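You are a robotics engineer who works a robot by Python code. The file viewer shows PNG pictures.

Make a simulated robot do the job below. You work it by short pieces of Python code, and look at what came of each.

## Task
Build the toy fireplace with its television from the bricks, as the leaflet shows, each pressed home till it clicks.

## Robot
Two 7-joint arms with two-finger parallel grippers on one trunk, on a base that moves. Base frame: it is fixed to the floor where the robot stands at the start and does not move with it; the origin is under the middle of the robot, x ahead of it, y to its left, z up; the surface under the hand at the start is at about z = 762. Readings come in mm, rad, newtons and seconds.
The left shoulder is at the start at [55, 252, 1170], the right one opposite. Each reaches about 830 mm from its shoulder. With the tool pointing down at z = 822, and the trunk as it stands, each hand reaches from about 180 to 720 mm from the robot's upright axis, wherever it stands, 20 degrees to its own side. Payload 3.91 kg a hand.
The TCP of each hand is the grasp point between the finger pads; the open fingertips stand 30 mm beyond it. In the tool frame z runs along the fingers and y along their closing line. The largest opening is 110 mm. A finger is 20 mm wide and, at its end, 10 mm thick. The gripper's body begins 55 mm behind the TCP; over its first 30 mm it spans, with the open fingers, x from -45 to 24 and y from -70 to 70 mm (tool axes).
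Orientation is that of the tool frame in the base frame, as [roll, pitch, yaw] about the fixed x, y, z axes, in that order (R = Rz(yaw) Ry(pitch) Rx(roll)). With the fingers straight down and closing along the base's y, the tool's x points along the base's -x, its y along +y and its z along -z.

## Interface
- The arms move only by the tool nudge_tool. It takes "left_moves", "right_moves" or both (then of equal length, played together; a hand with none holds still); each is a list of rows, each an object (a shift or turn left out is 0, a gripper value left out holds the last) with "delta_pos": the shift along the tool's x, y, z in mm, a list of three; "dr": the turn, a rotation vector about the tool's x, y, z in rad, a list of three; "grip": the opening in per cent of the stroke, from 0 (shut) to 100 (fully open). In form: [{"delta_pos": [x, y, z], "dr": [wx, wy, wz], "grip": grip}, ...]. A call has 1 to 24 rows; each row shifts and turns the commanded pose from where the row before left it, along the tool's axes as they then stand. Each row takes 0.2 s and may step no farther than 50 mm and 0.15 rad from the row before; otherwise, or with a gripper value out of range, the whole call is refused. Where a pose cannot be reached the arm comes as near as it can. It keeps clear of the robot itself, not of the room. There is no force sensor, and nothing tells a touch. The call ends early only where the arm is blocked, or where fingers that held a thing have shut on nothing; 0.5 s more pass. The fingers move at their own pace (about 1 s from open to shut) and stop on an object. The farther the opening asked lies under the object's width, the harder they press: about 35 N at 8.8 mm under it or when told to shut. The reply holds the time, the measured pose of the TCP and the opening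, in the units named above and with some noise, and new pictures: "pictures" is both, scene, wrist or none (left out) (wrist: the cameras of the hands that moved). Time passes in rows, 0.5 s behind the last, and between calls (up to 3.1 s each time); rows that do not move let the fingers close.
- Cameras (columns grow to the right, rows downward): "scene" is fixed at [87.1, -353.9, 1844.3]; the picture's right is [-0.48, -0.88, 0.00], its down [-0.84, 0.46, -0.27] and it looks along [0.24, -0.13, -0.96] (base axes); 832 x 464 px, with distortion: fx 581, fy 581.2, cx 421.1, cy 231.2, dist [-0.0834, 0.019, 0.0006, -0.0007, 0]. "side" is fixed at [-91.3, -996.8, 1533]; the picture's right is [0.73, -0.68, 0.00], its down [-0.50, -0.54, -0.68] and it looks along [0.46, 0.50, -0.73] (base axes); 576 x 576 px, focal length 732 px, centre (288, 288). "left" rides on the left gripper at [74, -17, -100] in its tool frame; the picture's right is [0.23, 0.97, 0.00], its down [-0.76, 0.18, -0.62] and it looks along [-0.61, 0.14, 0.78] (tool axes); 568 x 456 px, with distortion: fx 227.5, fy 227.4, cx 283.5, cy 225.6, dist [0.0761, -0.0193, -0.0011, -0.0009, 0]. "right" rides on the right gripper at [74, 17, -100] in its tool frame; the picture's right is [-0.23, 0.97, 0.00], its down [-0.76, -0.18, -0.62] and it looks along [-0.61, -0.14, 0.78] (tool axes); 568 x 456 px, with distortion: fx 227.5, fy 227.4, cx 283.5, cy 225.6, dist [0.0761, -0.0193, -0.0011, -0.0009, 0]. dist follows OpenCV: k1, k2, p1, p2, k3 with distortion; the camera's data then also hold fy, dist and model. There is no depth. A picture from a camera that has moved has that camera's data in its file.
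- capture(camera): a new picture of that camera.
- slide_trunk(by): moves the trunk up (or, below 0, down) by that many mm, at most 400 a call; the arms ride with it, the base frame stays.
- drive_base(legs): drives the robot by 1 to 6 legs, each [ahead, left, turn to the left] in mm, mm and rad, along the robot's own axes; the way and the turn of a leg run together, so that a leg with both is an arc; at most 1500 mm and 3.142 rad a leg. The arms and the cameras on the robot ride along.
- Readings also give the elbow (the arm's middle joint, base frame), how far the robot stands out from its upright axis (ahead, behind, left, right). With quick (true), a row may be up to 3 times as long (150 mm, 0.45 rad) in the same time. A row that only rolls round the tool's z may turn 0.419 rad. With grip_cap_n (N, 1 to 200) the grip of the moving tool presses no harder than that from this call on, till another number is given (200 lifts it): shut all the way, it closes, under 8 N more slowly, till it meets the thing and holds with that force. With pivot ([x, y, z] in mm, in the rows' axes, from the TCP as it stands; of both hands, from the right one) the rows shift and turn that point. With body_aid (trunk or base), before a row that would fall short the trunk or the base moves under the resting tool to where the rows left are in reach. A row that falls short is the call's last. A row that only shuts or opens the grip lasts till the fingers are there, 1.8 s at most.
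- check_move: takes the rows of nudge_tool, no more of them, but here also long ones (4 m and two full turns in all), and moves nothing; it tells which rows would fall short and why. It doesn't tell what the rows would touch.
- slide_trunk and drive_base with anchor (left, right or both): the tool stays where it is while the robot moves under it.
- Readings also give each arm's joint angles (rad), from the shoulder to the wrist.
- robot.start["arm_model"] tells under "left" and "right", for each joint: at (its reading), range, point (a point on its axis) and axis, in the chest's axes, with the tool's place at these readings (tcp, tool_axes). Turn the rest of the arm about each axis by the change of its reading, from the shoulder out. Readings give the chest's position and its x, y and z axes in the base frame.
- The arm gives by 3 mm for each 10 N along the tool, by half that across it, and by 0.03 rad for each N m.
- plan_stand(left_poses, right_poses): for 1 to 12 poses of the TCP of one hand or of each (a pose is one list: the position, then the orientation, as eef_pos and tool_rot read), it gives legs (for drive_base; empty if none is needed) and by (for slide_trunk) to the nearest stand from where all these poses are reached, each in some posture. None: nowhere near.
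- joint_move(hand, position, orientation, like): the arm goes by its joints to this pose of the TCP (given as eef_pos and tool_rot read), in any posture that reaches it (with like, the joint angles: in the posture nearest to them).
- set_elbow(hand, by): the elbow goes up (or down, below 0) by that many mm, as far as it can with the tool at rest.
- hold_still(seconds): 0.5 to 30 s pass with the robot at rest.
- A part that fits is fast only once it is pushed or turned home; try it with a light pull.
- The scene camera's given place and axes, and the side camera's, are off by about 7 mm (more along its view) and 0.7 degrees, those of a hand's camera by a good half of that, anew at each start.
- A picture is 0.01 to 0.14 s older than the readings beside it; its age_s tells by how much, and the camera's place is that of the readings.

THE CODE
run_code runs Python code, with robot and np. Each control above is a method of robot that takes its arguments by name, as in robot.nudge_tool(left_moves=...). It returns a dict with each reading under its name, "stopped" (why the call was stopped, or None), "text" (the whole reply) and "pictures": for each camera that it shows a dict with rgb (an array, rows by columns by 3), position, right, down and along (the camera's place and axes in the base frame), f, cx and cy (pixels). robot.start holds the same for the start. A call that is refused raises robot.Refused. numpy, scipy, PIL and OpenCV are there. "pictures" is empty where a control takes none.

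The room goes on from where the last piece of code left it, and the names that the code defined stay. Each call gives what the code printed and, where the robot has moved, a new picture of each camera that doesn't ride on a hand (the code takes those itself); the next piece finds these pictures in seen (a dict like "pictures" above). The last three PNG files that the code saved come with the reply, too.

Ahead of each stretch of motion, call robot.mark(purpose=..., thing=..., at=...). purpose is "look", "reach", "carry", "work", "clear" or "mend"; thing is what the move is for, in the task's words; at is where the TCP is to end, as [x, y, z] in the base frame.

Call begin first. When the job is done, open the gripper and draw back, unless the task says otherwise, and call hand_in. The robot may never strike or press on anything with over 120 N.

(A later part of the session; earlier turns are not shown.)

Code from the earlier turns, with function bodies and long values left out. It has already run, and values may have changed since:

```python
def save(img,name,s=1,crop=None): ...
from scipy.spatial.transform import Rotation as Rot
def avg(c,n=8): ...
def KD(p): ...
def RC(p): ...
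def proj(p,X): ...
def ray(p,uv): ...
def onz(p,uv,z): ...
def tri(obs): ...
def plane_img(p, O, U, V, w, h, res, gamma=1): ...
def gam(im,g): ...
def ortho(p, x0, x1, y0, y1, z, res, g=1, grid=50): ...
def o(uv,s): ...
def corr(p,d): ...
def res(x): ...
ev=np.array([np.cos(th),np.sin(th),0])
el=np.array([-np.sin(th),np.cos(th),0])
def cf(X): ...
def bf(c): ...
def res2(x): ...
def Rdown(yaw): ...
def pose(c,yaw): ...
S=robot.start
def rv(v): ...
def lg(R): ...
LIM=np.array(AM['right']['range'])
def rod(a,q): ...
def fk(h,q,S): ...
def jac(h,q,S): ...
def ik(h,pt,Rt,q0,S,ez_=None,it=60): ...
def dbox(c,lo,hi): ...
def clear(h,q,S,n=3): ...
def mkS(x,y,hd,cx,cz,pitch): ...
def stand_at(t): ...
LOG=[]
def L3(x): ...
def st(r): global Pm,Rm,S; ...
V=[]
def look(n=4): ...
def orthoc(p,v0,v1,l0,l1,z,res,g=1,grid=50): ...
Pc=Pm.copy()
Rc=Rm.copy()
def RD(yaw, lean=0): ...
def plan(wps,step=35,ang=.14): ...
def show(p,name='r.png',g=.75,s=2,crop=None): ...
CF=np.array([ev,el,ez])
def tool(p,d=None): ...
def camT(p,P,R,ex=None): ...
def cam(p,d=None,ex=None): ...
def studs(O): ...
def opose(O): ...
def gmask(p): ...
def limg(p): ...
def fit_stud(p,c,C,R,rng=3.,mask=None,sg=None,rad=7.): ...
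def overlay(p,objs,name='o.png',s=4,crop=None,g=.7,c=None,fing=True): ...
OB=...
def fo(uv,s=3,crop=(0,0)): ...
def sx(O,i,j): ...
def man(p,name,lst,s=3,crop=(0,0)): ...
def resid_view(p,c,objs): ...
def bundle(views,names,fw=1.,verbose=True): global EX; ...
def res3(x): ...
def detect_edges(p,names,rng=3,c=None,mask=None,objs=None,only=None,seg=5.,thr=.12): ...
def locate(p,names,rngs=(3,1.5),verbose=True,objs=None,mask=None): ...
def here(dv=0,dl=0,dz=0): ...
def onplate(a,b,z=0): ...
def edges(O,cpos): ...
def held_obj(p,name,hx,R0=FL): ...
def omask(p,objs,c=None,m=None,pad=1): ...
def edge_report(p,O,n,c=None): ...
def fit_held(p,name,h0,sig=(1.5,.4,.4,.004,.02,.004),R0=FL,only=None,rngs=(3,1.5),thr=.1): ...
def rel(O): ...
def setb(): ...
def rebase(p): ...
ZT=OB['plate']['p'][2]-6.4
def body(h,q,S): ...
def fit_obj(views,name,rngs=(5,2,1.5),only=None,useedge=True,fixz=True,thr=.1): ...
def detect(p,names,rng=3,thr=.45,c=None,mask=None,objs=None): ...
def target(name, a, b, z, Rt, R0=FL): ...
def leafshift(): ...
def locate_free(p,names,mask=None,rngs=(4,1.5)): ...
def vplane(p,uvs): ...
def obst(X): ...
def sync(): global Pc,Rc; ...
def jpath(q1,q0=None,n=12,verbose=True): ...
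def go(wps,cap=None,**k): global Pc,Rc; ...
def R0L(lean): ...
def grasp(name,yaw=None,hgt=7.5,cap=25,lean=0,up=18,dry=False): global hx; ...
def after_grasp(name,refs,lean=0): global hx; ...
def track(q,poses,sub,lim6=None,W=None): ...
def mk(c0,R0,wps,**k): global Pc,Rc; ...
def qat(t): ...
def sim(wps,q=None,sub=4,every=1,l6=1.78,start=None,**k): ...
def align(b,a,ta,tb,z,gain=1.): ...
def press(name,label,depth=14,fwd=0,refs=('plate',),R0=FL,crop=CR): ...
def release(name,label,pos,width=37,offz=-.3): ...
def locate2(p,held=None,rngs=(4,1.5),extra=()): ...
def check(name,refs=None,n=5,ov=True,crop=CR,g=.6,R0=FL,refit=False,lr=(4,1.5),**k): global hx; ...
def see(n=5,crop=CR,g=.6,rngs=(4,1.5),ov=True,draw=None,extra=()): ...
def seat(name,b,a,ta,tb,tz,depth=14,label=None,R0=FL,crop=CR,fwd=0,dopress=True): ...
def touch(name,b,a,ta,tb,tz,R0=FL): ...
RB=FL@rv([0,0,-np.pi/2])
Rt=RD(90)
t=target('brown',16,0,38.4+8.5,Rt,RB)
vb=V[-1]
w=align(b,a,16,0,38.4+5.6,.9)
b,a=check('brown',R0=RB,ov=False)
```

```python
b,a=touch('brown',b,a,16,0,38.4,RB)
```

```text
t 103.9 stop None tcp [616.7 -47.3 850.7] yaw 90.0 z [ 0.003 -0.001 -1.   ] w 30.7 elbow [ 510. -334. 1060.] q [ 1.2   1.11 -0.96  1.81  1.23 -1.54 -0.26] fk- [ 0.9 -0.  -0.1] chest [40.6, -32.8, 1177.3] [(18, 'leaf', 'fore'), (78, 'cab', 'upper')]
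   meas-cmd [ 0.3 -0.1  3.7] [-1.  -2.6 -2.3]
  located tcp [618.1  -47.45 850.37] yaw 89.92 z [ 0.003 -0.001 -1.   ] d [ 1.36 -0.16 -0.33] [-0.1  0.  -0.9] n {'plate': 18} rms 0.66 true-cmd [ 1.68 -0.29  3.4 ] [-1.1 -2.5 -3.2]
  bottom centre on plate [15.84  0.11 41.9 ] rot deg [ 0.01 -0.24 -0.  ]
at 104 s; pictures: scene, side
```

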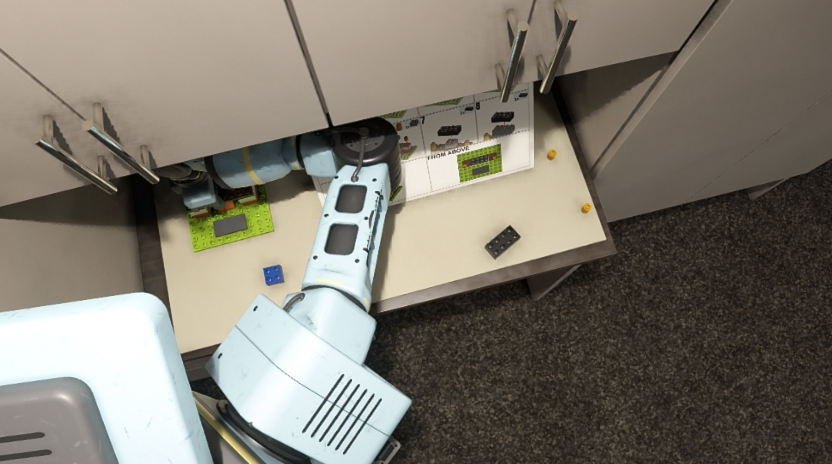

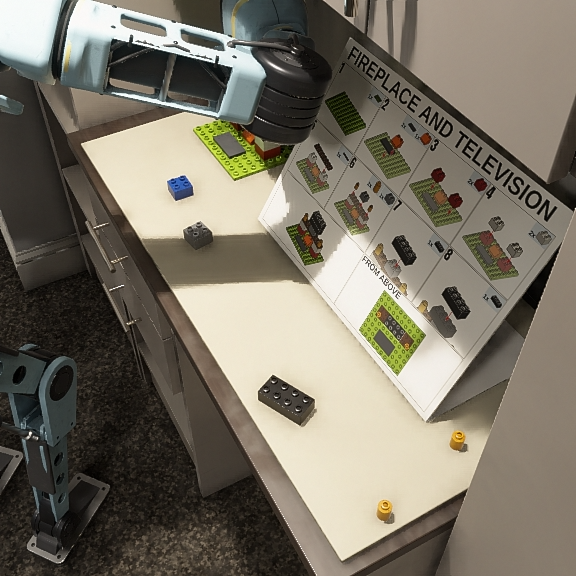

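```python
b,a=press('brown','brown 2x8 plate (mantel)',18,R0=RB,crop=(90,150,490,456));leafshift()
```

```text
t 105.2 stop None tcp [616.7 -46.8 846.5] yaw 89.9 z [ 0.005  0.002 -1.   ] w 30.6 elbow [ 511. -336. 1063.] q [ 1.21  1.11 -1.    1.8   1.23 -1.51 -0.26] fk- [ 1.8 -0.  -0.4] chest [39.1, -32.3, 1177.0] [(17, 'leaf', 'fore'), (76, 'cab', 'elbow')]
   meas-cmd [ 0.3  0.4 17.5] [ 2.  -4.6 -3.3]
  located tcp [618.1  -47.45 846.62] yaw 89.94 z [ 0.004  0.002 -1.   ] d [ 1.38 -0.67  0.12] [-0.3  0.7  0.4] n {'plate': 18} rms 0.63 true-cmd [ 1.68 -0.29 17.65] [ 1.7 -3.9 -2.9]
  bottom centre on plate [15.89  0.21 38.15] rot deg [ 0.17 -0.32  0.01]
  held [-0.02  0.2  26.56] [ 9.5  0.2 -1.9] sd [0.06 0.04 0.14] [6.6 2.4 0.9] studs [[0.7, -0.3], [0.4, 0.0], [0.3, -0.1], [0.0, 0.0], [0.0, 0.2], [1.2, -0.5], [0.3, 0.0], [0.1, 1.4], [0.1, 0.2], [0.2, -0.0], [0.0, -0.1], [-0.1, 0.0], [0.1, 0.0], [-0.4, -0.1], [-0.1, -0.1], [-0.2, 0.2]]
  edges {'t0': [-0.4, -0.3, -0.4, 0.1, -0.0], 't1': [-0.1, -0.1, -0.1, -0.1, -0.1, -0.1, -0.3, -0.0, -0.2], 't2': [0.5, 0.6, 0.6, 0.6, 0.4], 'b2': [-0.6, -0.6, -0.5, -0.4, -0.4], 't3': [-0.4, 0.2, 0.4, 0.1, 1.3, 0.3, 1.4, -0.6, 0.3, 0.2, -0.2, -0.0, -0.1, -0.2]}
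  bottom centre on plate [15.96  0.07 38.51] rot deg [ 0.09 -0.77  0.04]
  leaflet shift [(0, 0, 0.89), (0, 0, 0.997), (0, 0, 0.998)]
at 105 s; pictures: scene, side, a.png
```

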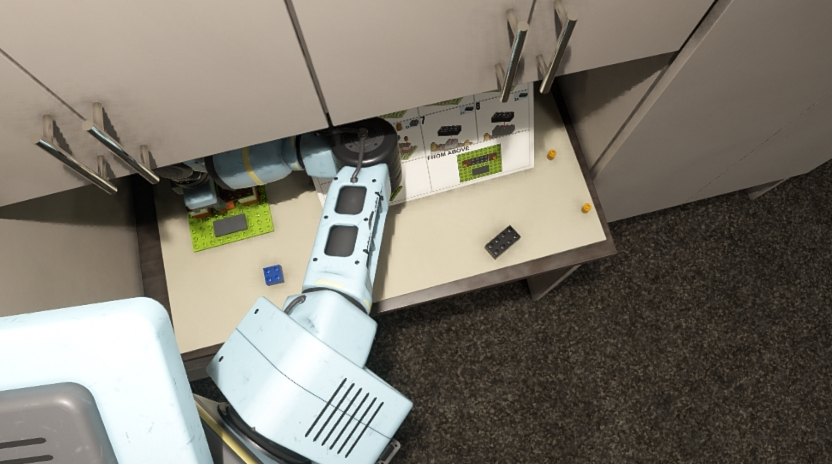

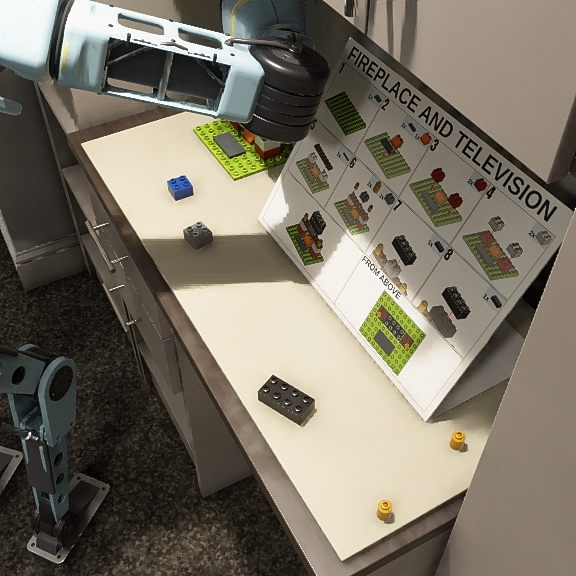

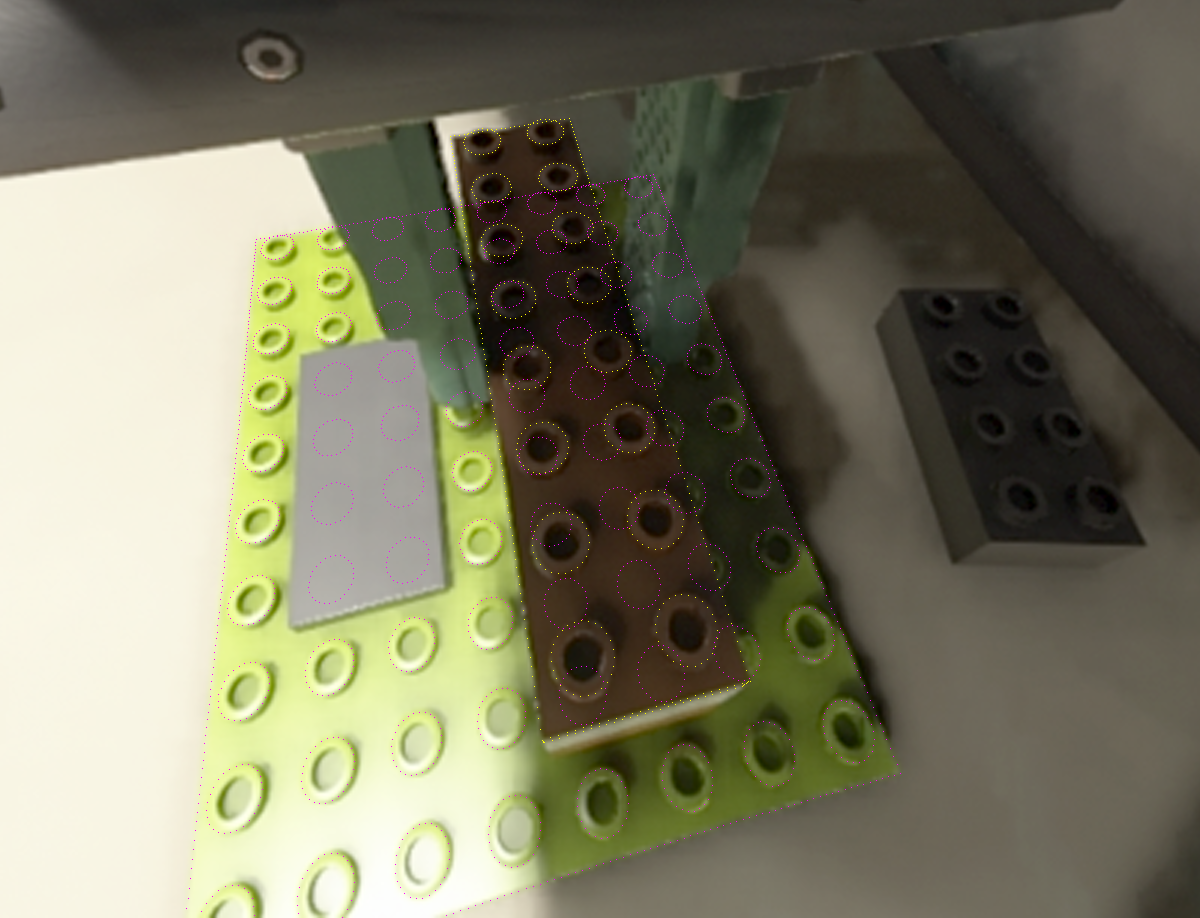

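```python
p=release('brown','brown 2x8 plate (mantel)',(16,0,44.8),width=44,offz=1.8)
overlay(p,[dict(OB['brown'],col=(255,255,0))],'a.png',4,(90,150,490,456),g=.6,fing=False)
print(LIM.round(2))
```

```text
t 106.3 stop None tcp [616.3 -46.9 846.3] yaw 89.9 z [ 0.007  0.002 -1.   ] w 43.7 elbow [ 513. -336. 1060.] q [ 1.21  1.12 -0.99  1.82  1.23 -1.52 -0.26] fk- [ 0.4 -1.6 -0.8] chest [40.7, -33.4, 1176.2] [(17, 'leaf', 'fore'), (77, 'cab', 'upper')]
   meas-cmd [-0.1  0.3  1.8] [ 2.  -6.6 -3.3]
  located tcp [618.17 -47.47 845.39] yaw 89.92 z [ 0.001  0.002 -1.   ] d [ 1.84 -0.59 -0.91] [-0.5  5.5  0. ] n {'plate': 17, 'brown': 16} rms 0.84 true-cmd [ 1.75 -0.3   0.87] [ 1.5 -1.1 -3.3]
[[-1.15  2.97]
 [-0.4   2.57]
 [-2.57  2.57]
 [ 0.03  2.51]
 [-2.86  2.86]
 [-2.01  2.01]
 [-3.    3.  ]]
at 106 s; pictures: scene, side, a.png
```

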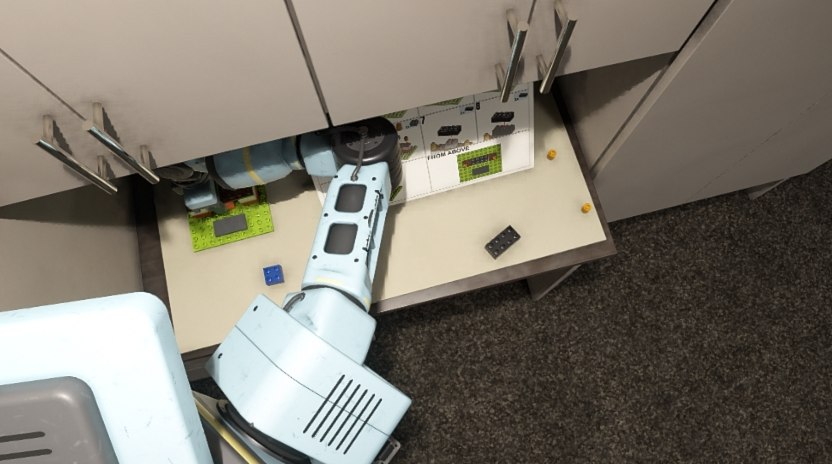

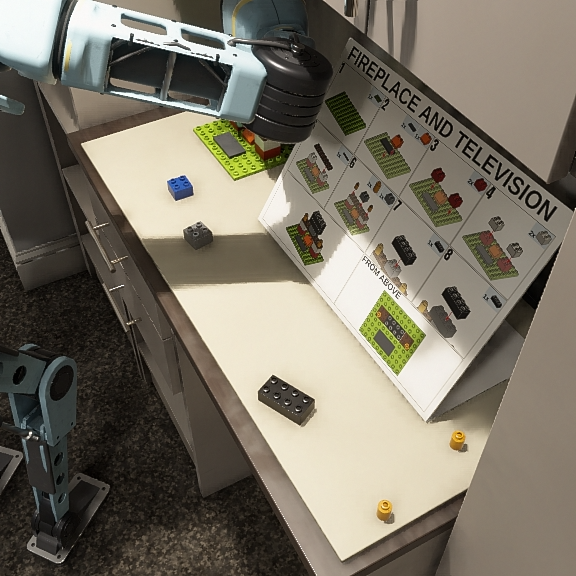

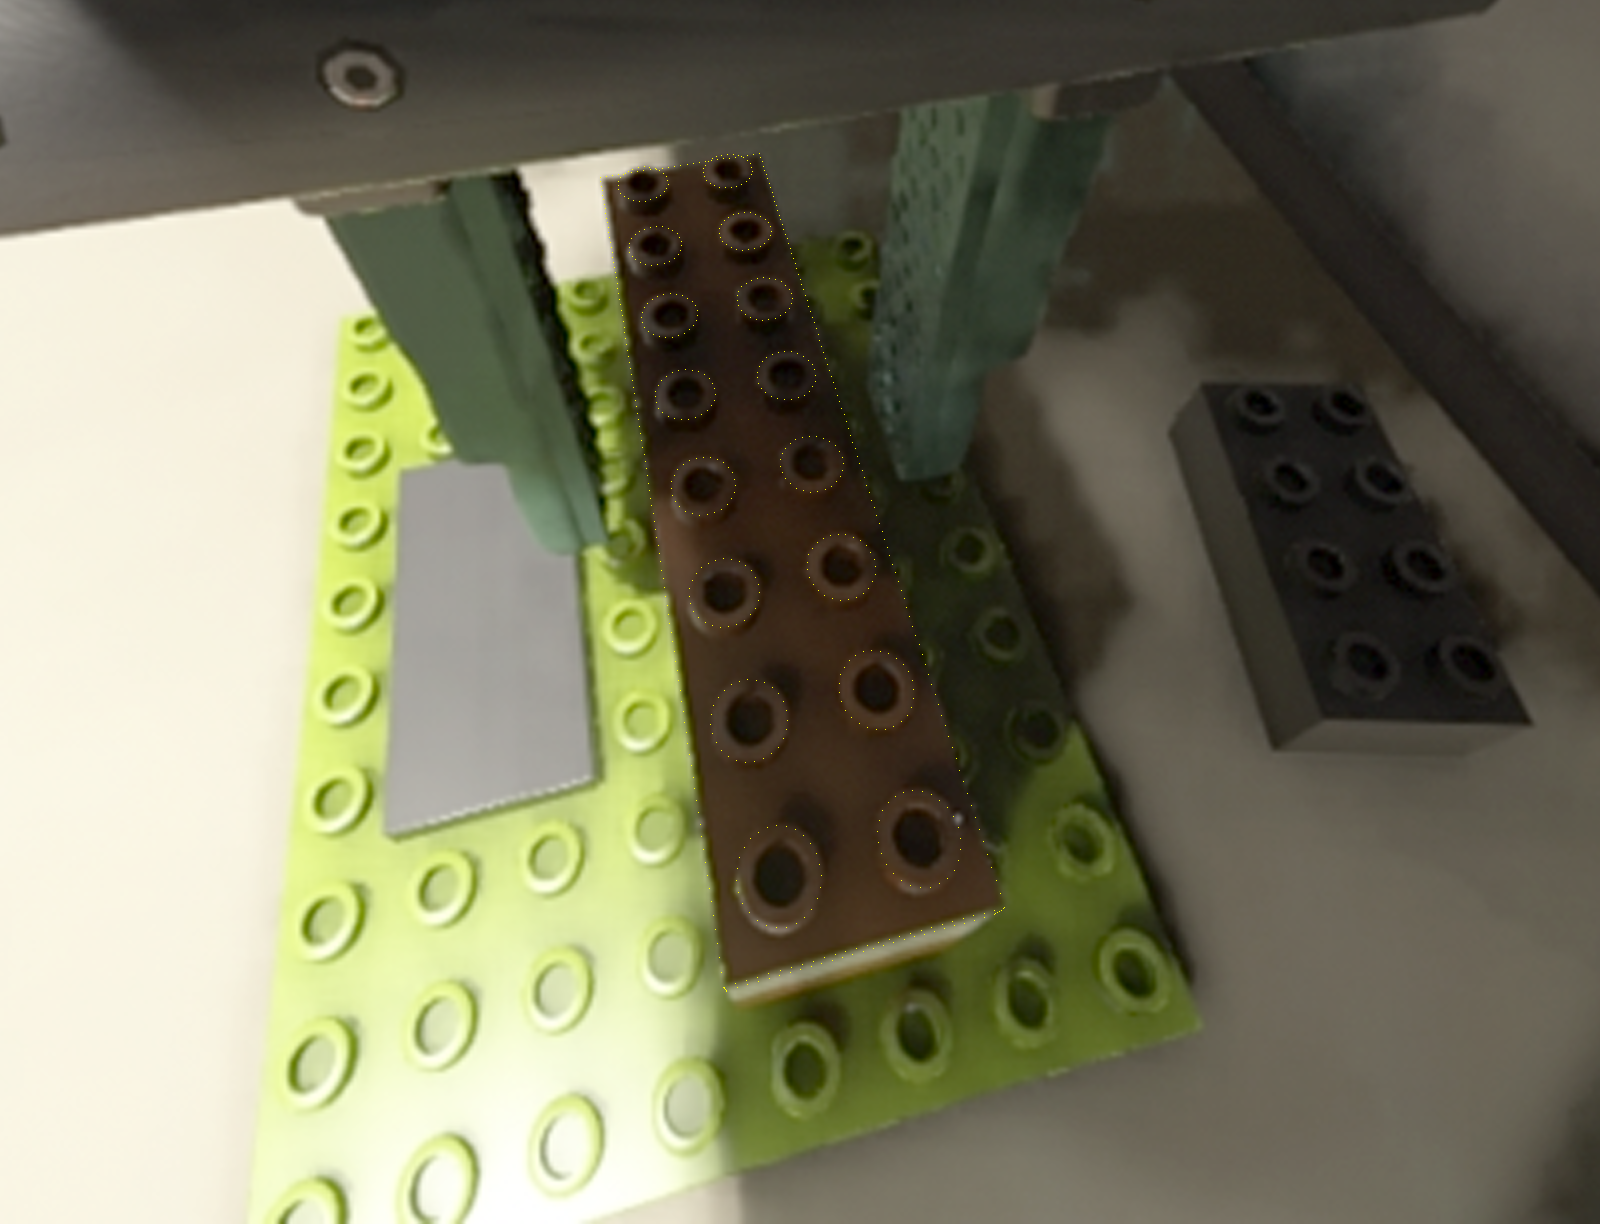

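```python
print('A yaw 98');q=sim([(here(0,0,22),None),([540,-90,862],RD(93)),([470,-170,850],RD(97)),([429,-225,838],RD(98.5)),([429,-225,808],None)])
print('B yaw 8');q=sim([(here(0,0,22),None),([540,-90,862],RD(55)),([470,-170,850],RD(25)),([429,-225,838],RD(8.5)),([429,-225,808],None)])
```

```text
A yaw 98
[616. -47. 867.] el [ 513. -338. 1069.] [ 1.24  1.12 -0.98  1.84  1.26 -1.56 -0.25] 0.0 [(24, 'leaf', 'fore'), (71, 'cab', 'elbow')]
[591. -61. 865.] el [ 506. -357. 1076.] [ 1.2   1.19 -0.98  1.95  1.27 -1.53 -0.2 ] 0.0 [(41, 'leaf', 'fore'), (63, 'cab', 'elbow')]
[565. -76. 864.] el [ 499. -375. 1086.] [ 1.16  1.25 -0.98  2.06  1.27 -1.5  -0.16] 0.0 [(54, 'cab', 'elbow'), (54, 'leaf', 'cam')]
[540. -90. 862.] el [ 491. -391. 1096.] [ 1.11  1.32 -0.99  2.16  1.26 -1.46 -0.12] 0.0 [(43, 'cab', 'elbow'), (74, 'leaf', 'cam')]
[ 522. -110.  859.] el [ 481. -409. 1112.] [ 1.07  1.39 -1.01  2.24  1.25 -1.39 -0.11] 0.0 [(27, 'cab', 'elbow'), (72, 'hd2', 'elbow')]
[ 505. -130.  856.] el [ 471. -425. 1130.] [ 1.03  1.47 -1.03  2.31  1.23 -1.33 -0.11] 0.0 [(9, 'cab', 'elbow'), (49, 'hd2', 'elbow')]
[ 488. -150.  853.] el [ 461. -438. 1150.] [ 0.99  1.56 -1.06  2.37  1.2  -1.25 -0.1 ] 0.0 [(-8, 'cab', 'elbow'), (25, 'hd2', 'elbow')]
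[ 470. -170.  850.] el [ 451. -449. 1170.] [ 0.95  1.63 -1.1   2.43  1.16 -1.17 -0.09] 0.0 [(-24, 'cab', 'elbow'), (2, 'hd2', 'elbow')]
[ 450. -197.  844.] el [ 437. -459. 1197.] [ 0.9   1.73 -1.17  2.49  1.08 -1.06 -0.08] 0.0 [(-36, 'cab', 'elbow'), (-25, 'hd2', 'elbow')]
[ 429. -225.  838.] el [ 425. -465. 1222.] [ 0.85  1.82 -1.26  2.51  0.98 -0.94 -0.06] 10.1 [(-48, 'hd2', 'elbow'), (-30, 'cab', 'elbow')]
[ 429. -225.  808.] el [ 436. -460. 1197.] [ 0.82  1.74 -1.31  2.47  0.88 -0.93 -0.02] 0.0 [(-34, 'cab', 'elbow'), (-26, 'hd2', 'elbow')]
rows 11 max elbow 1222 [(-48, ('hd2', 'elbow')), (-36, ('cab', 'elbow')), (24, ('leaf', 'fore')), (50, ('leaf', 'grip'))]
B yaw 8
[616. -47. 867.] el [ 513. -338. 1069.] [ 1.24  1.12 -0.98  1.84  1.26 -1.56 -0.25] 0.0 [(24, 'leaf', 'fore'), (71, 'cab', 'elbow')]
[601. -56. 866.] el [ 509. -350. 1072.] [ 1.21  1.16 -0.97  1.91  1.26 -1.55 -0.09] 0.0 [(34, 'leaf', 'fore'), (67, 'cab', 'elbow')]
[586. -64. 865.] el [ 504. -361. 1076.] [ 1.18  1.2  -0.96  1.97  1.26 -1.53  0.07] 0.0 [(44, 'leaf', 'fore'), (63, 'cab', 'elbow')]
[571. -73. 864.] el [ 499. -372. 1081.] [ 1.14  1.24 -0.96  2.04  1.26 -1.51  0.22] 0.0 [(55, 'leaf', 'fore'), (58, 'cab', 'elbow')]
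[555. -81. 863.] el [ 495. -382. 1087.] [ 1.11  1.27 -0.95  2.1   1.26 -1.49  0.38] 0.0 [(53, 'cab', 'elbow'), (65, 'leaf', 'fore')]
[540. -90. 862.] el [ 490. -392. 1093.] [ 1.08  1.31 -0.95  2.16  1.25 -1.47  0.54] 0.0 [(46, 'cab', 'elbow'), (76, 'leaf', 'fore')]
[ 522. -110.  859.] el [ 480. -410. 1110.] [ 1.03  1.39 -0.96  2.24  1.24 -1.4   0.7 ] 0.0 [(30, 'cab', 'elbow'), (56, 'leaf', 'grip')]
[ 505. -130.  856.] el [ 471. -425. 1129.] [ 0.98  1.47 -0.98  2.31  1.23 -1.33  0.85] 0.0 [(11, 'cab', 'elbow'), (50, 'hd2', 'elbow')]
[ 488. -150.  853.] el [ 461. -438. 1150.] [ 0.93  1.55 -1.01  2.37  1.2  -1.25  1.01] 0.0 [(-8, 'cab', 'elbow'), (26, 'hd2', 'elbow')]
[ 470. -170.  850.] el [ 451. -449. 1172.] [ 0.89  1.64 -1.05  2.43  1.16 -1.17  1.17] 0.0 [(-26, 'cab', 'elbow'), (1, 'hd2', 'elbow')]
[ 456. -188.  846.] el [ 443. -455. 1190.] [ 0.86  1.7  -1.1   2.47  1.11 -1.09  1.28] 0.0 [(-36, 'cab', 'elbow'), (-17, 'hd2', 'elbow')]
[ 443. -207.  842.] el [ 435. -460. 1208.] [ 0.84  1.77 -1.16  2.51  1.05 -1.01  1.4 ] 0.0 [(-37, 'cab', 'elbow'), (-35, 'hd2', 'elbow')]
[ 429. -225.  838.] el [ 427. -463. 1224.] [ 0.81  1.83 -1.23  2.51  0.98 -0.93  1.52] 10.1 [(-48, 'hd2', 'elbow'), (-31, 'cab', 'elbow')]
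[ 429. -225.  808.] el [ 437. -459. 1199.] [ 0.79  1.74 -1.28  2.47  0.88 -0.92  1.56] 0.0 [(-36, 'cab', 'elbow'), (-27, 'hd2', 'elbow')]
rows 14 max elbow 1224 [(-48, ('hd2', 'elbow')), (-37, ('cab', 'elbow')), (24, ('leaf', 'fore')), (46, ('leaf', 'grip'))]
at 106 s; pictures: none, as the robot has not moved
```

```python
print([ (l['time_s'],l['text'][:60]) for l in LOG if 'poses' not in l][:30])
q0=sim([(here(0,0,22),None)],every=0)
for yaw in (98.5,8.5):
  for ez in (1000,1040,1080):
    qs=q0.copy();qs[6]+= (90-yaw)/57.3
    q1,e=ik('right',bf([455,-205,838]),RD(yaw),qs,S,ez_=ez);print(yaw,ez,q1.round(2),round(e,2),jpath(q1,q0,verbose=False))
    sim([([432,-223,822],RD(yaw)),([429,-225,808],None)],q=q1,start=([455,-205,838],RD(yaw)))
```

```text
[(2.3, 'time_s: 2.3\nleft_eef_pos: [296.9, -34.9, 1117.2]\nleft_tool_r'), (4.1, 'time_s: 4.1\nleft_eef_pos: [288.7, 54.0, 1115.8]\nleft_tool_ro'), (5.6, 'time_s: 5.6\nleft_eef_pos: [288.8, 53.7, 1115.9]\nleft_tool_ro'), (7.3, 'time_s: 7.3\nleft_eef_pos: [289.0, 53.9, 1115.8]\nleft_tool_ro'), (8.3, 'time_s: 8.3\nleft_eef_pos: [289.0, 53.9, 1115.8]\nleft_tool_ro'), (9.8, 'time_s: 9.8\nleft_eef_pos: [289.0, 53.8, 1115.8]\nleft_tool_ro'), (13.6, 'time_s: 13.6\nleft_eef_pos: [288.9, 53.7, 1115.8]\nleft_tool_r'), (14.3, 'time_s: 14.3\nleft_eef_pos: [289.0, 53.9, 1115.8]\nleft_tool_r'), (15.1, 'time_s: 15.1\nleft_eef_pos: [288.3, 53.9, 1115.9]\nleft_tool_r'), (16.0, 'time_s: 16.0\nleft_eef_pos: [289.6, 55.5, 1115.1]\nleft_tool_r'), (16.8, 'time_s: 16.8\nleft_eef_pos: [286.5, 54.9, 1117.2]\nleft_tool_r'), (17.9, 'time_s: 17.9\nleft_eef_pos: [289.6, 54.3, 1116.3]\nleft_tool_r'), (20.4, 'time_s: 20.4\nleft_eef_pos: [289.8, 54.3, 1115.8]\nleft_tool_r'), (21.2, 'time_s: 21.2\nleft_eef_pos: [289.5, 53.9, 1116.1]\nleft_tool_r'), (21.8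, 'time_s: 21.8\nleft_eef_pos: [286.5, 55.2, 1116.1]\nleft_tool_r'), (22.5, 'time_s: 22.5\nleft_eef_pos: [287.1, 54.8, 1116.4]\nleft_tool_r'), (23.0, 'time_s: 23.0\nleft_eef_pos: [286.7, 55.0, 1116.4]\nleft_tool_r'), (25.0, 'time_s: 25.0\nleft_eef_pos: [290.8, 54.9, 1116.9]\nleft_tool_r'), (27.1, 'time_s: 27.1\nleft_eef_pos: [290.6, 54.6, 1116.7]\nleft_tool_r'), (29.4, 'time_s: 29.4\nleft_eef_pos: [290.6, 54.5, 1116.7]\nleft_tool_r'), (30.2, 'time_s: 30.2\nleft_eef_pos: [290.6, 54.7, 1116.7]\nleft_tool_r'), (30.6, 'time_s: 30.6\nleft_eef_pos: [290.7, 54.7, 1116.7]\nleft_tool_r'), (31.5, 'time_s: 31.5\nleft_eef_pos: [290.6, 54.6, 1116.7]\nleft_tool_r'), (32.6, 'time_s: 32.6\nleft_eef_pos: [287.2, 54.8, 1116.5]\nleft_tool_r'), (33.5, 'time_s: 33.5\nleft_eef_pos: [288.9, 54.5, 1115.7]\nleft_tool_r'), (34.3, 'time_s: 34.3\nleft_eef_pos: [289.0, 54.4, 1115.5]\nleft_tool_r'), (36.7, 'time_s: 36.7\nleft_eef_pos: [289.4, 54.8, 1115.3]\nleft_tool_r'), (39.0, 'time_s: 39.0\nleft_eef_pos: [289.0, 54.4, 1115.4]\nleft_tool_r'), (41.9, 'time_s: 41.9\nleft_eef_pos: [288.9, 54.4, 1115.4]\nleft_tool_r'), (42.7, 'time_s: 42.7\nleft_eef_pos: [288.9, 54.4, 1115.4]\nleft_tool_r')]
rows 1 max elbow 1069 [(24, ('leaf', 'fore')), (71, ('cab', 'elbow')), (111, ('back', 'grip')), (132, ('lwall', 'wrist'))]
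Traceback (most recent call last):
  File "code87", line 6, in <module>
    q1,e=ik('right',bf([455,-205,838]),RD(yaw),qs,S,ez_=ez);print(yaw,ez,q1.round(2),round(e,2),jpath(q1,q0,verbose=False))
                    ~~^^^^^^^^^^^^^^^^
  File "code5", line 34, in bf
    def bf(c): c=np.array(c,float); return c@np.array([ev,el,ez])
                                             ~~~~~~~~^^^^^^^^^^^^
ValueError: setting an array element with a sequence. The requested array has an inhomogeneous shape after 1 dimensions. The detected shape was (3,) + inhomogeneous part.
at 106 s; pictures: none, as the robot has not moved
```

```python
ez=np.array([0,0,1.]);print(ev,el,CF, bf(cf(Pc))-Pc)
for yaw in (98.5,8.5):
  for E_ in (1000,1040,1080):
    qs=q0.copy();qs[6]+= (90-yaw)/57.3
    q1,e=ik('right',bf([455,-205,838]),RD(yaw),qs,S,ez_=E_);print(yaw,E_,q1.round(2),round(e,2),jpath(q1,q0,verbose=False))
    sim([([432,-223,822],RD(yaw)),([429,-225,808],None)],q=q1,start=([455,-205,838],RD(yaw)))
```

```text
[ 0.973 -0.232  0.   ] [0.232 0.973 0.   ] [[ 0.973 -0.232  0.   ]
 [ 0.232  0.973  0.   ]
 [ 0.     0.     1.   ]] [0. 0. 0.]
98.5 1000 [-0.3   0.9   0.42  2.46  0.95 -1.72 -0.55] 0.0 (824, [(24, ('leaf', 'fore')), (44, ('leaf', 'grip')), (51, ('leaf', 'cam'))])
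[ 432. -223.  822.] el [ 276. -489. 1003.] [-0.43  0.82  0.46  2.5   0.88 -1.66 -0.6 ] 0.0 [(69, 'leaf', 'grip'), (160, 'cab', 'wrist')]
[ 429. -225.  808.] el [ 270. -489. 1001.] [-0.44  0.8   0.42  2.47  0.84 -1.63 -0.62] 0.0 [(65, 'leaf', 'grip'), (174, 'cab', 'wrist')]
rows 2 max elbow 1003 [(65, ('leaf', 'grip')), (160, ('cab', 'wrist')), (204, ('hd1', 'wrist')), (209, ('hd2', 'elbow'))]
98.5 1040 [-0.41  1.03  0.44  2.46  1.   -1.58 -0.46] 0.0 (820, [(24, ('leaf', 'fore')), (44, ('leaf', 'grip')), (49, ('leaf', 'cam'))])
[ 432. -223.  822.] el [ 301. -501. 1038.] [-0.53  0.94  0.47  2.5   0.92 -1.55 -0.51] 0.0 [(69, 'leaf', 'grip'), (159, 'cab', 'fore')]
[ 429. -225.  808.] el [ 297. -501. 1036.] [-0.53  0.93  0.43  2.47  0.87 -1.51 -0.52] 0.0 [(65, 'leaf', 'grip'), (170, 'cab', 'fore')]
rows 2 max elbow 1038 [(65, ('leaf', 'grip')), (159, ('cab', 'fore')), (166, ('hd2', 'elbow')), (204, ('hd1', 'wrist'))]
98.5 1080 [-0.56  1.16  0.51  2.46  1.04 -1.45 -0.37] 0.0 (816, [(24, ('leaf', 'fore')), (34, ('leaf', 'grip')), (40, ('leaf', 'cam'))])
[ 432. -223.  822.] el [ 328. -507. 1073.] [-0.65  1.07  0.52  2.5   0.94 -1.43 -0.42] 0.0 [(69, 'leaf', 'grip'), (122, 'hd2', 'elbow')]
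[ 429. -225.  808.] el [ 326. -507. 1072.] [-0.65  1.06  0.46  2.47  0.9  -1.39 -0.42] 0.0 [(65, 'leaf', 'grip'), (124, 'hd2', 'elbow')]
rows 2 max elbow 1073 [(65, ('leaf', 'grip')), (122, ('hd2', 'elbow')), (127, ('cab', 'elbow')), (202, ('hd1', 'upper'))]
8.5 1000 [-0.3   0.9   0.42  2.46  0.95 -1.72  1.02] 0.0 (824, [(24, ('leaf', 'fore')), (35, ('leaf', 'grip')), (71, ('cab', 'elbow'))])
[ 432. -223.  822.] el [ 276. -489. 1003.] [-0.43  0.82  0.46  2.5   0.88 -1.66  0.97] 0.0 [(85, 'leaf', 'grip'), (160, 'cab', 'wrist')]
[ 429. -225.  808.] el [ 270. -489. 1001.] [-0.44  0.8   0.42  2.47  0.84 -1.63  0.95] 0.0 [(81, 'leaf', 'grip'), (174, 'cab', 'wrist')]
rows 2 max elbow 1003 [(81, ('leaf', 'grip')), (160, ('cab', 'wrist')), (204, ('hd1', 'wrist')), (209, ('hd2', 'elbow'))]
8.5 1040 [-0.41  1.03  0.44  2.46  1.   -1.58  1.12] 0.0 (820, [(24, ('leaf', 'fore')), (35, ('leaf', 'grip')), (71, ('cab', 'elbow'))])
[ 432. -223.  822.] el [ 301. -501. 1038.] [-0.53  0.94  0.47  2.5   0.92 -1.55  1.06] 0.0 [(85, 'leaf', 'grip'), (159, 'cab', 'fore')]
[ 429. -225.  808.] el [ 297. -501. 1036.] [-0.53  0.93  0.43  2.47  0.87 -1.51  1.05] 0.0 [(81, 'leaf', 'grip'), (170, 'cab', 'fore')]
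rows 2 max elbow 1038 [(81, ('leaf', 'grip')), (159, ('cab', 'fore')), (166, ('hd2', 'elbow')), (204, ('hd1', 'wrist'))]
8.5 1080 [-0.56  1.16  0.51  2.46  1.04 -1.45  1.2 ] 0.0 (816, [(24, ('leaf', 'fore')), (24, ('leaf', 'grip')), (71, ('cab', 'elbow'))])
[ 432. -223.  822.] el [ 328. -507. 1073.] [-0.65  1.07  0.52  2.5   0.94 -1.43  1.15] 0.0 [(85, 'leaf', 'grip'), (122, 'hd2', 'elbow')]
[ 429. -225.  808.] el [ 326. -507. 1072.] [-0.65  1.06  0.46  2.47  0.9  -1.39  1.15] 0.0 [(81, 'leaf', 'grip'), (124, 'hd2', 'elbow')]
rows 2 max elbow 1073 [(81, ('leaf', 'grip')), (122, ('hd2', 'elbow')), (127, ('cab', 'elbow')), (202, ('hd1', 'upper'))]
at 106 s; pictures: none, as the robot has not moved
```

```python
w1=[(here(0,0,22),None,None,22),([555,-75,868],RD(68),50)]
q0=sim(w1)
H1=[468,-200,838]
qs=np.array([-0.3,0.9,0.42,2.46,0.95,-1.72,1.02])
for E_ in (1000,1030,1060):
    q1,e=ik('right',bf(H1),RD(8.5),qs,S,ez_=E_);print(E_,q1.round(2),round(e,2),jpath(q1,q0,n=8,verbose=True))
    q2=sim([([440,-218,829],RD(8.5)),([429,-225,820],None),([429,-225,808],None)],q=q1,start=(H1,RD(8.5)))
    q3=sim([([436,-222,826],None),([480,-175,850],RD(7)),([570,-80,878],RD(2)),([608,-50,880],RD(0)),([616.5,-47,867],None)],q=q2,start=([429,-225,808],RD(8.5)))
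```

```text
[ 429. -225.  808.] el [ 270. -489. 1001.] [-0.44  0.8   0.42  2.47  0.84 -1.63  0.95] 0.0 [(81, 'leaf', 'grip'), (174, 'cab', 'wrist')]
rows 3 max elbow 1004 [(81, ('leaf', 'grip')), (152, ('cab', 'wrist')), (196, ('hd1', 'wrist')), (203, ('hd2', 'elbow'))]
[ 436. -222.  826.] el [ 281. -488. 1003.] [-0.42  0.83  0.47  2.49  0.9  -1.67  0.97] 0.0 [(83, 'leaf', 'grip'), (155, 'cab', 'wrist')]
[ 458. -198.  838.] el [ 322. -474.  998.] [-0.26  0.91  0.39  2.46  0.95 -1.73  1.06] 0.0 [(71, 'leaf', 'grip'), (140, 'cab', 'wrist')]
[ 480. -175.  850.] el [ 360. -456.  997.] [-0.08  0.98  0.27  2.4   1.01 -1.76  1.13] 0.0 [(58, 'leaf', 'grip'), (127, 'cab', 'wrist')]
[ 502. -151.  857.] el [ 393. -436.  998.] [ 0.12  1.03  0.13  2.33  1.05 -1.78  1.19] 0.0 [(44, 'leaf', 'grip'), (120, 'cab', 'wrist')]
[ 525. -127.  864.] el [ 424. -415. 1004.] [ 0.33  1.06 -0.05  2.25  1.09 -1.78  1.24] 0.0 [(37, 'leaf', 'grip'), (113, 'cab', 'wrist')]
[ 548. -104.  871.] el [ 450. -392. 1010.] [ 0.54  1.08 -0.22  2.16  1.12 -1.78  1.28] 0.0 [(59, 'leaf', 'grip'), (106, 'cab', 'wrist')]
[570. -80. 878.] el [ 472. -368. 1016.] [ 0.75  1.07 -0.39  2.06  1.14 -1.78  1.3 ] 0.0 [(56, 'leaf', 'fore'), (99, 'cab', 'wrist')]
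[589. -65. 879.] el [ 484. -350. 1017.] [ 0.87  1.04 -0.48  1.98  1.14 -1.78  1.29] 0.0 [(43, 'leaf', 'fore'), (98, 'cab', 'wrist')]
[608. -50. 880.] el [ 494. -332. 1019.] [ 0.97  1.   -0.56  1.89  1.14 -1.78  1.28] 0.0 [(30, 'leaf', 'fore'), (97, 'cab', 'wrist')]
[616. -47. 867.] el [ 494. -327. 1014.] [ 0.97  0.98 -0.57  1.84  1.11 -1.76  1.24] 0.0 [(20, 'leaf', 'fore'), (110, 'cab', 'wrist')]
rows 10 max elbow 1019 [(20, ('leaf', 'fore')), (37, ('leaf', 'grip')), (97, ('cab', 'wrist')), (114, ('lwall', 'grip'))]
0.0 [555. -75. 868.] el [ 497. -377. 1085.] [-0.  0. -1.] [(55, 'cab', 'elbow'), (66, 'leaf', 'fore')]
0.12 [537. -73. 859.] el [ 487. -382. 1066.] [-0.02  0.03 -1.  ] [(70, 'leaf', 'fore'), (74, 'cab', 'elbow')]
0.25 [520. -76. 851.] el [ 474. -390. 1048.] [-0.04  0.05 -1.  ] [(76, 'leaf', 'fore'), (91, 'cab', 'elbow')]
0.38 [506. -84. 845.] el [ 458. -401. 1033.] [-0.06  0.07 -1.  ] [(76, 'leaf', 'grip'), (107, 'cab', 'elbow')]
0.5 [495. -97. 839.] el [ 438. -414. 1022.] [-0.06  0.08 -0.99] [(61, 'leaf', 'grip'), (121, 'cab', 'elbow')]
0.62 [ 485. -116.  836.] el [ 417. -430. 1016.] [-0.06  0.08 -0.99] [(69, 'leaf', 'grip'), (132, 'cab', 'elbow')]
0.75 [ 478. -139.  834.] el [ 393. -447. 1014.] [-0.05  0.07 -1.  ] [(44, 'leaf', 'grip'), (141, 'cab', 'elbow')]
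0.88 [ 473. -168.  834.] el [ 369. -465. 1019.] [-0.03  0.05 -1.  ] [(44, 'leaf', 'grip'), (143, 'cab', 'fore')]
1.0 [ 468. -200.  838.] el [ 345. -483. 1030.] [-0.  0. -1.] [(61, 'leaf', 'grip'), (140, 'cab', 'fore')]
1030 [-0.33  1.03  0.4   2.43  1.01 -1.62  1.09] 0.0 (834, [(44, ('leaf', 'grip')), (55, ('cab', 'elbow')), (66, ('leaf', 'fore'))])
[ 440. -218.  829.] el [ 306. -496. 1028.] [-0.46  0.93  0.47  2.49  0.94 -1.6   1.05] 0.0 [(81, 'leaf', 'grip'), (152, 'cab', 'wrist')]
[ 429. -225.  820.] el [ 290. -500. 1028.] [-0.51  0.9   0.47  2.5   0.9  -1.57  1.03] 0.0 [(86, 'leaf', 'grip'), (162, 'cab', 'wrist')]
[ 429. -225.  808.] el [ 289. -499. 1026.] [-0.51  0.89  0.43  2.47  0.86 -1.54  1.02] 0.0 [(81, 'leaf', 'grip'), (174, 'cab', 'wrist')]
rows 3 max elbow 1028 [(81, ('leaf', 'grip')), (152, ('cab', 'wrist')), (172, ('hd2', 'elbow')), (196, ('hd1', 'wrist'))]
[ 436. -222.  826.] el [ 298. -498. 1028.] [-0.49  0.92  0.48  2.49  0.92 -1.59  1.04] 0.0 [(83, 'leaf', 'grip'), (155, 'cab', 'wrist')]
[ 458. -198.  838.] el [ 340. -484. 1027.] [-0.33  1.01  0.39  2.46  0.99 -1.63  1.12] 0.0 [(71, 'leaf', 'grip'), (140, 'cab', 'wrist')]
[ 480. -175.  850.] el [ 379. -467. 1033.] [-0.15  1.11  0.27  2.4   1.06 -1.64  1.2 ] 0.0 [(58, 'leaf', 'grip'), (127, 'cab', 'fore')]
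[ 502. -151.  857.] el [ 412. -446. 1036.] [ 0.09  1.16  0.08  2.33  1.11 -1.65  1.26] 0.0 [(44, 'leaf', 'grip'), (114, 'cab', 'elbow')]
[ 525. -127.  864.] el [ 433. -420. 1023.] [ 0.34  1.13 -0.09  2.25  1.12 -1.71  1.28] 0.0 [(37, 'leaf', 'grip'), (113, 'cab', 'wrist')]
[ 548. -104.  871.] el [ 450. -392. 1010.] [ 0.54  1.08 -0.22  2.16  1.12 -1.78  1.28] 0.0 [(59, 'leaf', 'grip'), (106, 'cab', 'wrist')]
[570. -80. 878.] el [ 472. -368. 1016.] [ 0.75  1.07 -0.39  2.06  1.14 -1.78  1.3 ] 0.0 [(56, 'leaf', 'fore'), (99, 'cab', 'wrist')]
[589. -65. 879.] el [ 484. -350. 1017.] [ 0.87  1.04 -0.48  1.98  1.14 -1.78  1.29] 0.0 [(43, 'leaf', 'fore'), (98, 'cab', 'wrist')]
[608. -50. 880.] el [ 494. -332. 1019.] [ 0.97  1.   -0.56  1.89  1.14 -1.78  1.28] 0.0 [(30, 'leaf', 'fore'), (97, 'cab', 'wrist')]
[616. -47. 867.] el [ 494. -327. 1014.] [ 0.97  0.98 -0.57  1.84  1.11 -1.76  1.24] 0.0 [(20, 'leaf', 'fore'), (110, 'cab', 'wrist')]
rows 10 max elbow 1036 [(20, ('leaf', 'fore')), (37, ('leaf', 'grip')), (97, ('cab', 'wrist')), (114, ('cab', 'elbow'))]
0.0 [555. -75. 868.] el [ 497. -377. 1085.] [-0.  0. -1.] [(55, 'cab', 'elbow'), (66, 'leaf', 'fore')]
0.12 [537. -77. 857.] el [ 486. -385. 1068.] [-0.02  0.03 -1.  ] [(70, 'leaf', 'fore'), (71, 'cab', 'elbow')]
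0.25 [521. -84. 849.] el [ 472. -396. 1054.] [-0.04  0.05 -1.  ] [(76, 'leaf', 'fore'), (85, 'cab', 'elbow')]
0.38 [507. -94. 842.] el [ 456. -409. 1043.] [-0.06  0.07 -1.  ] [(66, 'leaf', 'grip'), (97, 'cab', 'elbow')]
0.5 [ 496. -109.  836.] el [ 439. -423. 1037.] [-0.06  0.08 -1.  ] [(54, 'leaf', 'grip'), (106, 'cab', 'elbow')]
0.62 [ 486. -127.  833.] el [ 419. -440. 1035.] [-0.06  0.08 -1.  ] [(62, 'leaf', 'grip'), (113, 'cab', 'elbow')]
0.75 [ 479. -149.  832.] el [ 400. -456. 1038.] [-0.05  0.06 -1.  ] [(33, 'leaf', 'grip'), (117, 'cab', 'elbow')]
0.88 [ 473. -173.  834.] el [ 380. -473. 1046.] [-0.03  0.04 -1.  ] [(45, 'leaf', 'grip'), (117, 'cab', 'elbow')]
1.0 [ 468. -200.  838.] el [ 362. -488. 1060.] [-0.  0. -1.] [(61, 'leaf', 'grip'), (115, 'cab', 'elbow')]
1060 [-0.42  1.13  0.43  2.43  1.04 -1.52  1.15] 0.0 (832, [(33, ('leaf', 'grip')), (55, ('cab', 'elbow')), (66, ('leaf', 'fore'))])
[ 440. -218.  829.] el [ 323. -501. 1053.] [-0.55  1.02  0.49  2.49  0.96 -1.51  1.11] 0.0 [(81, 'leaf', 'grip'), (142, 'hd2', 'elbow')]
[ 429. -225.  820.] el [ 308. -506. 1052.] [-0.59  0.98  0.49  2.5   0.92 -1.49  1.09] 0.0 [(86, 'leaf', 'grip'), (150, 'hd2', 'elbow')]
[ 429. -225.  808.] el [ 309. -504. 1050.] [-0.58  0.99  0.44  2.47  0.89 -1.46  1.09] 0.0 [(81, 'leaf', 'grip'), (152, 'hd2', 'elbow')]
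rows 3 max elbow 1053 [(81, ('leaf', 'grip')), (142, ('hd2', 'elbow')), (144, ('cab', 'fore')), (157, ('cab', 'elbow'))]
[ 436. -222.  826.] el [ 315. -504. 1053.] [-0.57  1.    0.5   2.49  0.95 -1.51  1.1 ] 0.0 [(83, 'leaf', 'grip'), (146, 'hd2', 'elbow')]
[ 458. -198.  838.] el [ 358. -489. 1057.] [-0.43  1.11  0.42  2.46  1.02 -1.53  1.19] 0.0 [(71, 'leaf', 'grip'), (120, 'cab', 'elbow')]
[ 480. -175.  850.] el [ 400. -471. 1073.] [-0.26  1.24  0.3   2.4   1.11 -1.51  1.27] 0.0 [(58, 'leaf', 'grip'), (84, 'cab', 'elbow')]
[ 502. -151.  857.] el [ 440. -449. 1098.] [ 0.06  1.38 -0.    2.33  1.19 -1.44  1.35] 0.0 [(44, 'leaf', 'grip'), (46, 'cab', 'elbow')]
[ 525. -127.  864.] el [ 448. -426. 1058.] [ 0.39  1.26 -0.21  2.25  1.18 -1.59  1.33] 0.0 [(37, 'leaf', 'grip'), (83, 'cab', 'elbow')]
[ 548. -104.  871.] el [ 458. -397. 1029.] [ 0.58  1.14 -0.3   2.16  1.16 -1.71  1.31] 0.0 [(59, 'leaf', 'grip'), (106, 'cab', 'wrist')]
[570. -80. 878.] el [ 472. -368. 1016.] [ 0.75  1.07 -0.39  2.06  1.14 -1.78  1.3 ] 0.0 [(56, 'leaf', 'fore'), (99, 'cab', 'wrist')]
[589. -65. 879.] el [ 484. -350. 1017.] [ 0.87  1.04 -0.48  1.98  1.14 -1.78  1.29] 0.0 [(43, 'leaf', 'fore'), (98, 'cab', 'wrist')]
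[608. -50. 880.] el [ 494. -332. 1019.] [ 0.97  1.   -0.56  1.89  1.14 -1.78  1.28] 0.0 [(30, 'leaf', 'fore'), (97, 'cab', 'wrist')]
[616. -47. 867.] el [ 494. -327. 1014.] [ 0.97  0.98 -0.57  1.84  1.11 -1.76  1.24] 0.0 [(20, 'leaf', 'fore'), (110, 'cab', 'wrist')]
rows 10 max elbow 1098 [(20, ('leaf', 'fore')), (37, ('leaf', 'grip')), (46, ('cab', 'elbow')), (71, ('hd2', 'elbow'))]
at 106 s; pictures: none, as the robot has not moved
```

```python
def jm(c,R,like):
    global Pc,Rc
    r=robot.joint_move(hand='right',position=L3(bf(c)),orientation=[float(x) for x in Rot.from_matrix(R).as_euler('xyz')],like=[float(x) for x in like])
    st(r);Pc,Rc=bf(c),R.copy();print('   meas-cmd',cf(Pm-Pc).round(1),(cf(lg(Rm@Rc.T))*1000).round(1))
    if r['stopped']: sync();raise RuntimeError(r['stopped'])
    return r
H1=[472,-200,845]
q1,e=ik('right',bf(H1),RD(8.5),qs,S,ez_=1015);print(q1.round(2),e,jpath(q1,q0,n=12,verbose=False))
go(w1[:1]+[([555,-75,870],RD(68),50)]) if False else None
robot.mark(purpose='reach',thing='grey 2x2 brick',at=L3(bf([430,-225,808])))
go([(here(0,0,22),None,None,22),([555,-75,870],RD(68),50)])
r=jm(H1,RD(8.5),q1);print(r['text'][-600:]);leafshift()
p=look(5);overlay(p,[OB['grey'],OB['blue'],OB['plate']],'a.png',3,fing=False)
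```

```text
[-0.27  0.98  0.42  2.43  1.02 -1.69  1.06] 1.4255789033391725e-06 (841, [(39, ('leaf', 'grip')), (55, ('cab', 'elbow')), (66, ('leaf', 'fore'))])
t 107.7 stop None tcp [555.8 -74.  872.3] yaw 68.0 z [-0.004 -0.002 -1.   ] w 49.9 elbow [ 498. -378. 1084.] q [ 1.13  1.25 -0.94  2.1   1.27 -1.53  0.29] fk- [-0.6 -1.5 -0.5] chest [41.0, -33.4, 1176.3] [(55, 'cab', 'elbow'), (67, 'leaf', 'fore')]
   meas-cmd [0.8 1.  2.3] [-1.8  3.5 -0.4]
t 111.3 stop None tcp [ 473.3 -200.1  845.5] yaw 8.4 z [ 0.002  0.004 -1.   ] w 49.9 elbow [ 337. -477. 1013.] q [-0.28  0.97  0.43  2.43  1.01 -1.69  1.05] fk- [-1.3 -0.8 -0.1] chest [40.8, -33.4, 1176.0] [(62, 'leaf', 'grip'), (132, 'cab', 'wrist')]
   meas-cmd [ 1.3 -0.1  0.5] [ 4.  -2.4 -2.1]
3]
left_gripper_width: 110.2
left_joint angles: [2.442, 0.141, -1.522, 1.991, -1.11, 1.487, -1.299]
left_elbow: [202.8, 349.8, 1319.1]
right_eef_pos: [414.1, -304.3, 845.5]
right_tool_rot: [3.138, 0.003, 3.054]
right_gripper_width: 49.9
right_joint angles: [-0.276, 0.967, 0.426, 2.429, 1.011, -1.691, 1.047]
right_elbow: [217.3, -541.8, 1012.8]
trunk travel left (down, up): [-429.0, 85.0]
robot x, y, heading: [9.5, -45.8, 0.469]
stands out: [428.0, 280.0, 331.0, 613.0]
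chest position: [40.8, -33.4, 1176.0]
chest axes: [[0.8177, 0.4135, -0.4004], [-0.4513, 0.8924, 0.0], [0.3573, 0.1807, 0.9164]]
  leaflet shift [(0, 0, 0.997), (0, 0, 0.997), (0, 0, 1.0)]
at 111 s; pictures: scene, side, a.png
```

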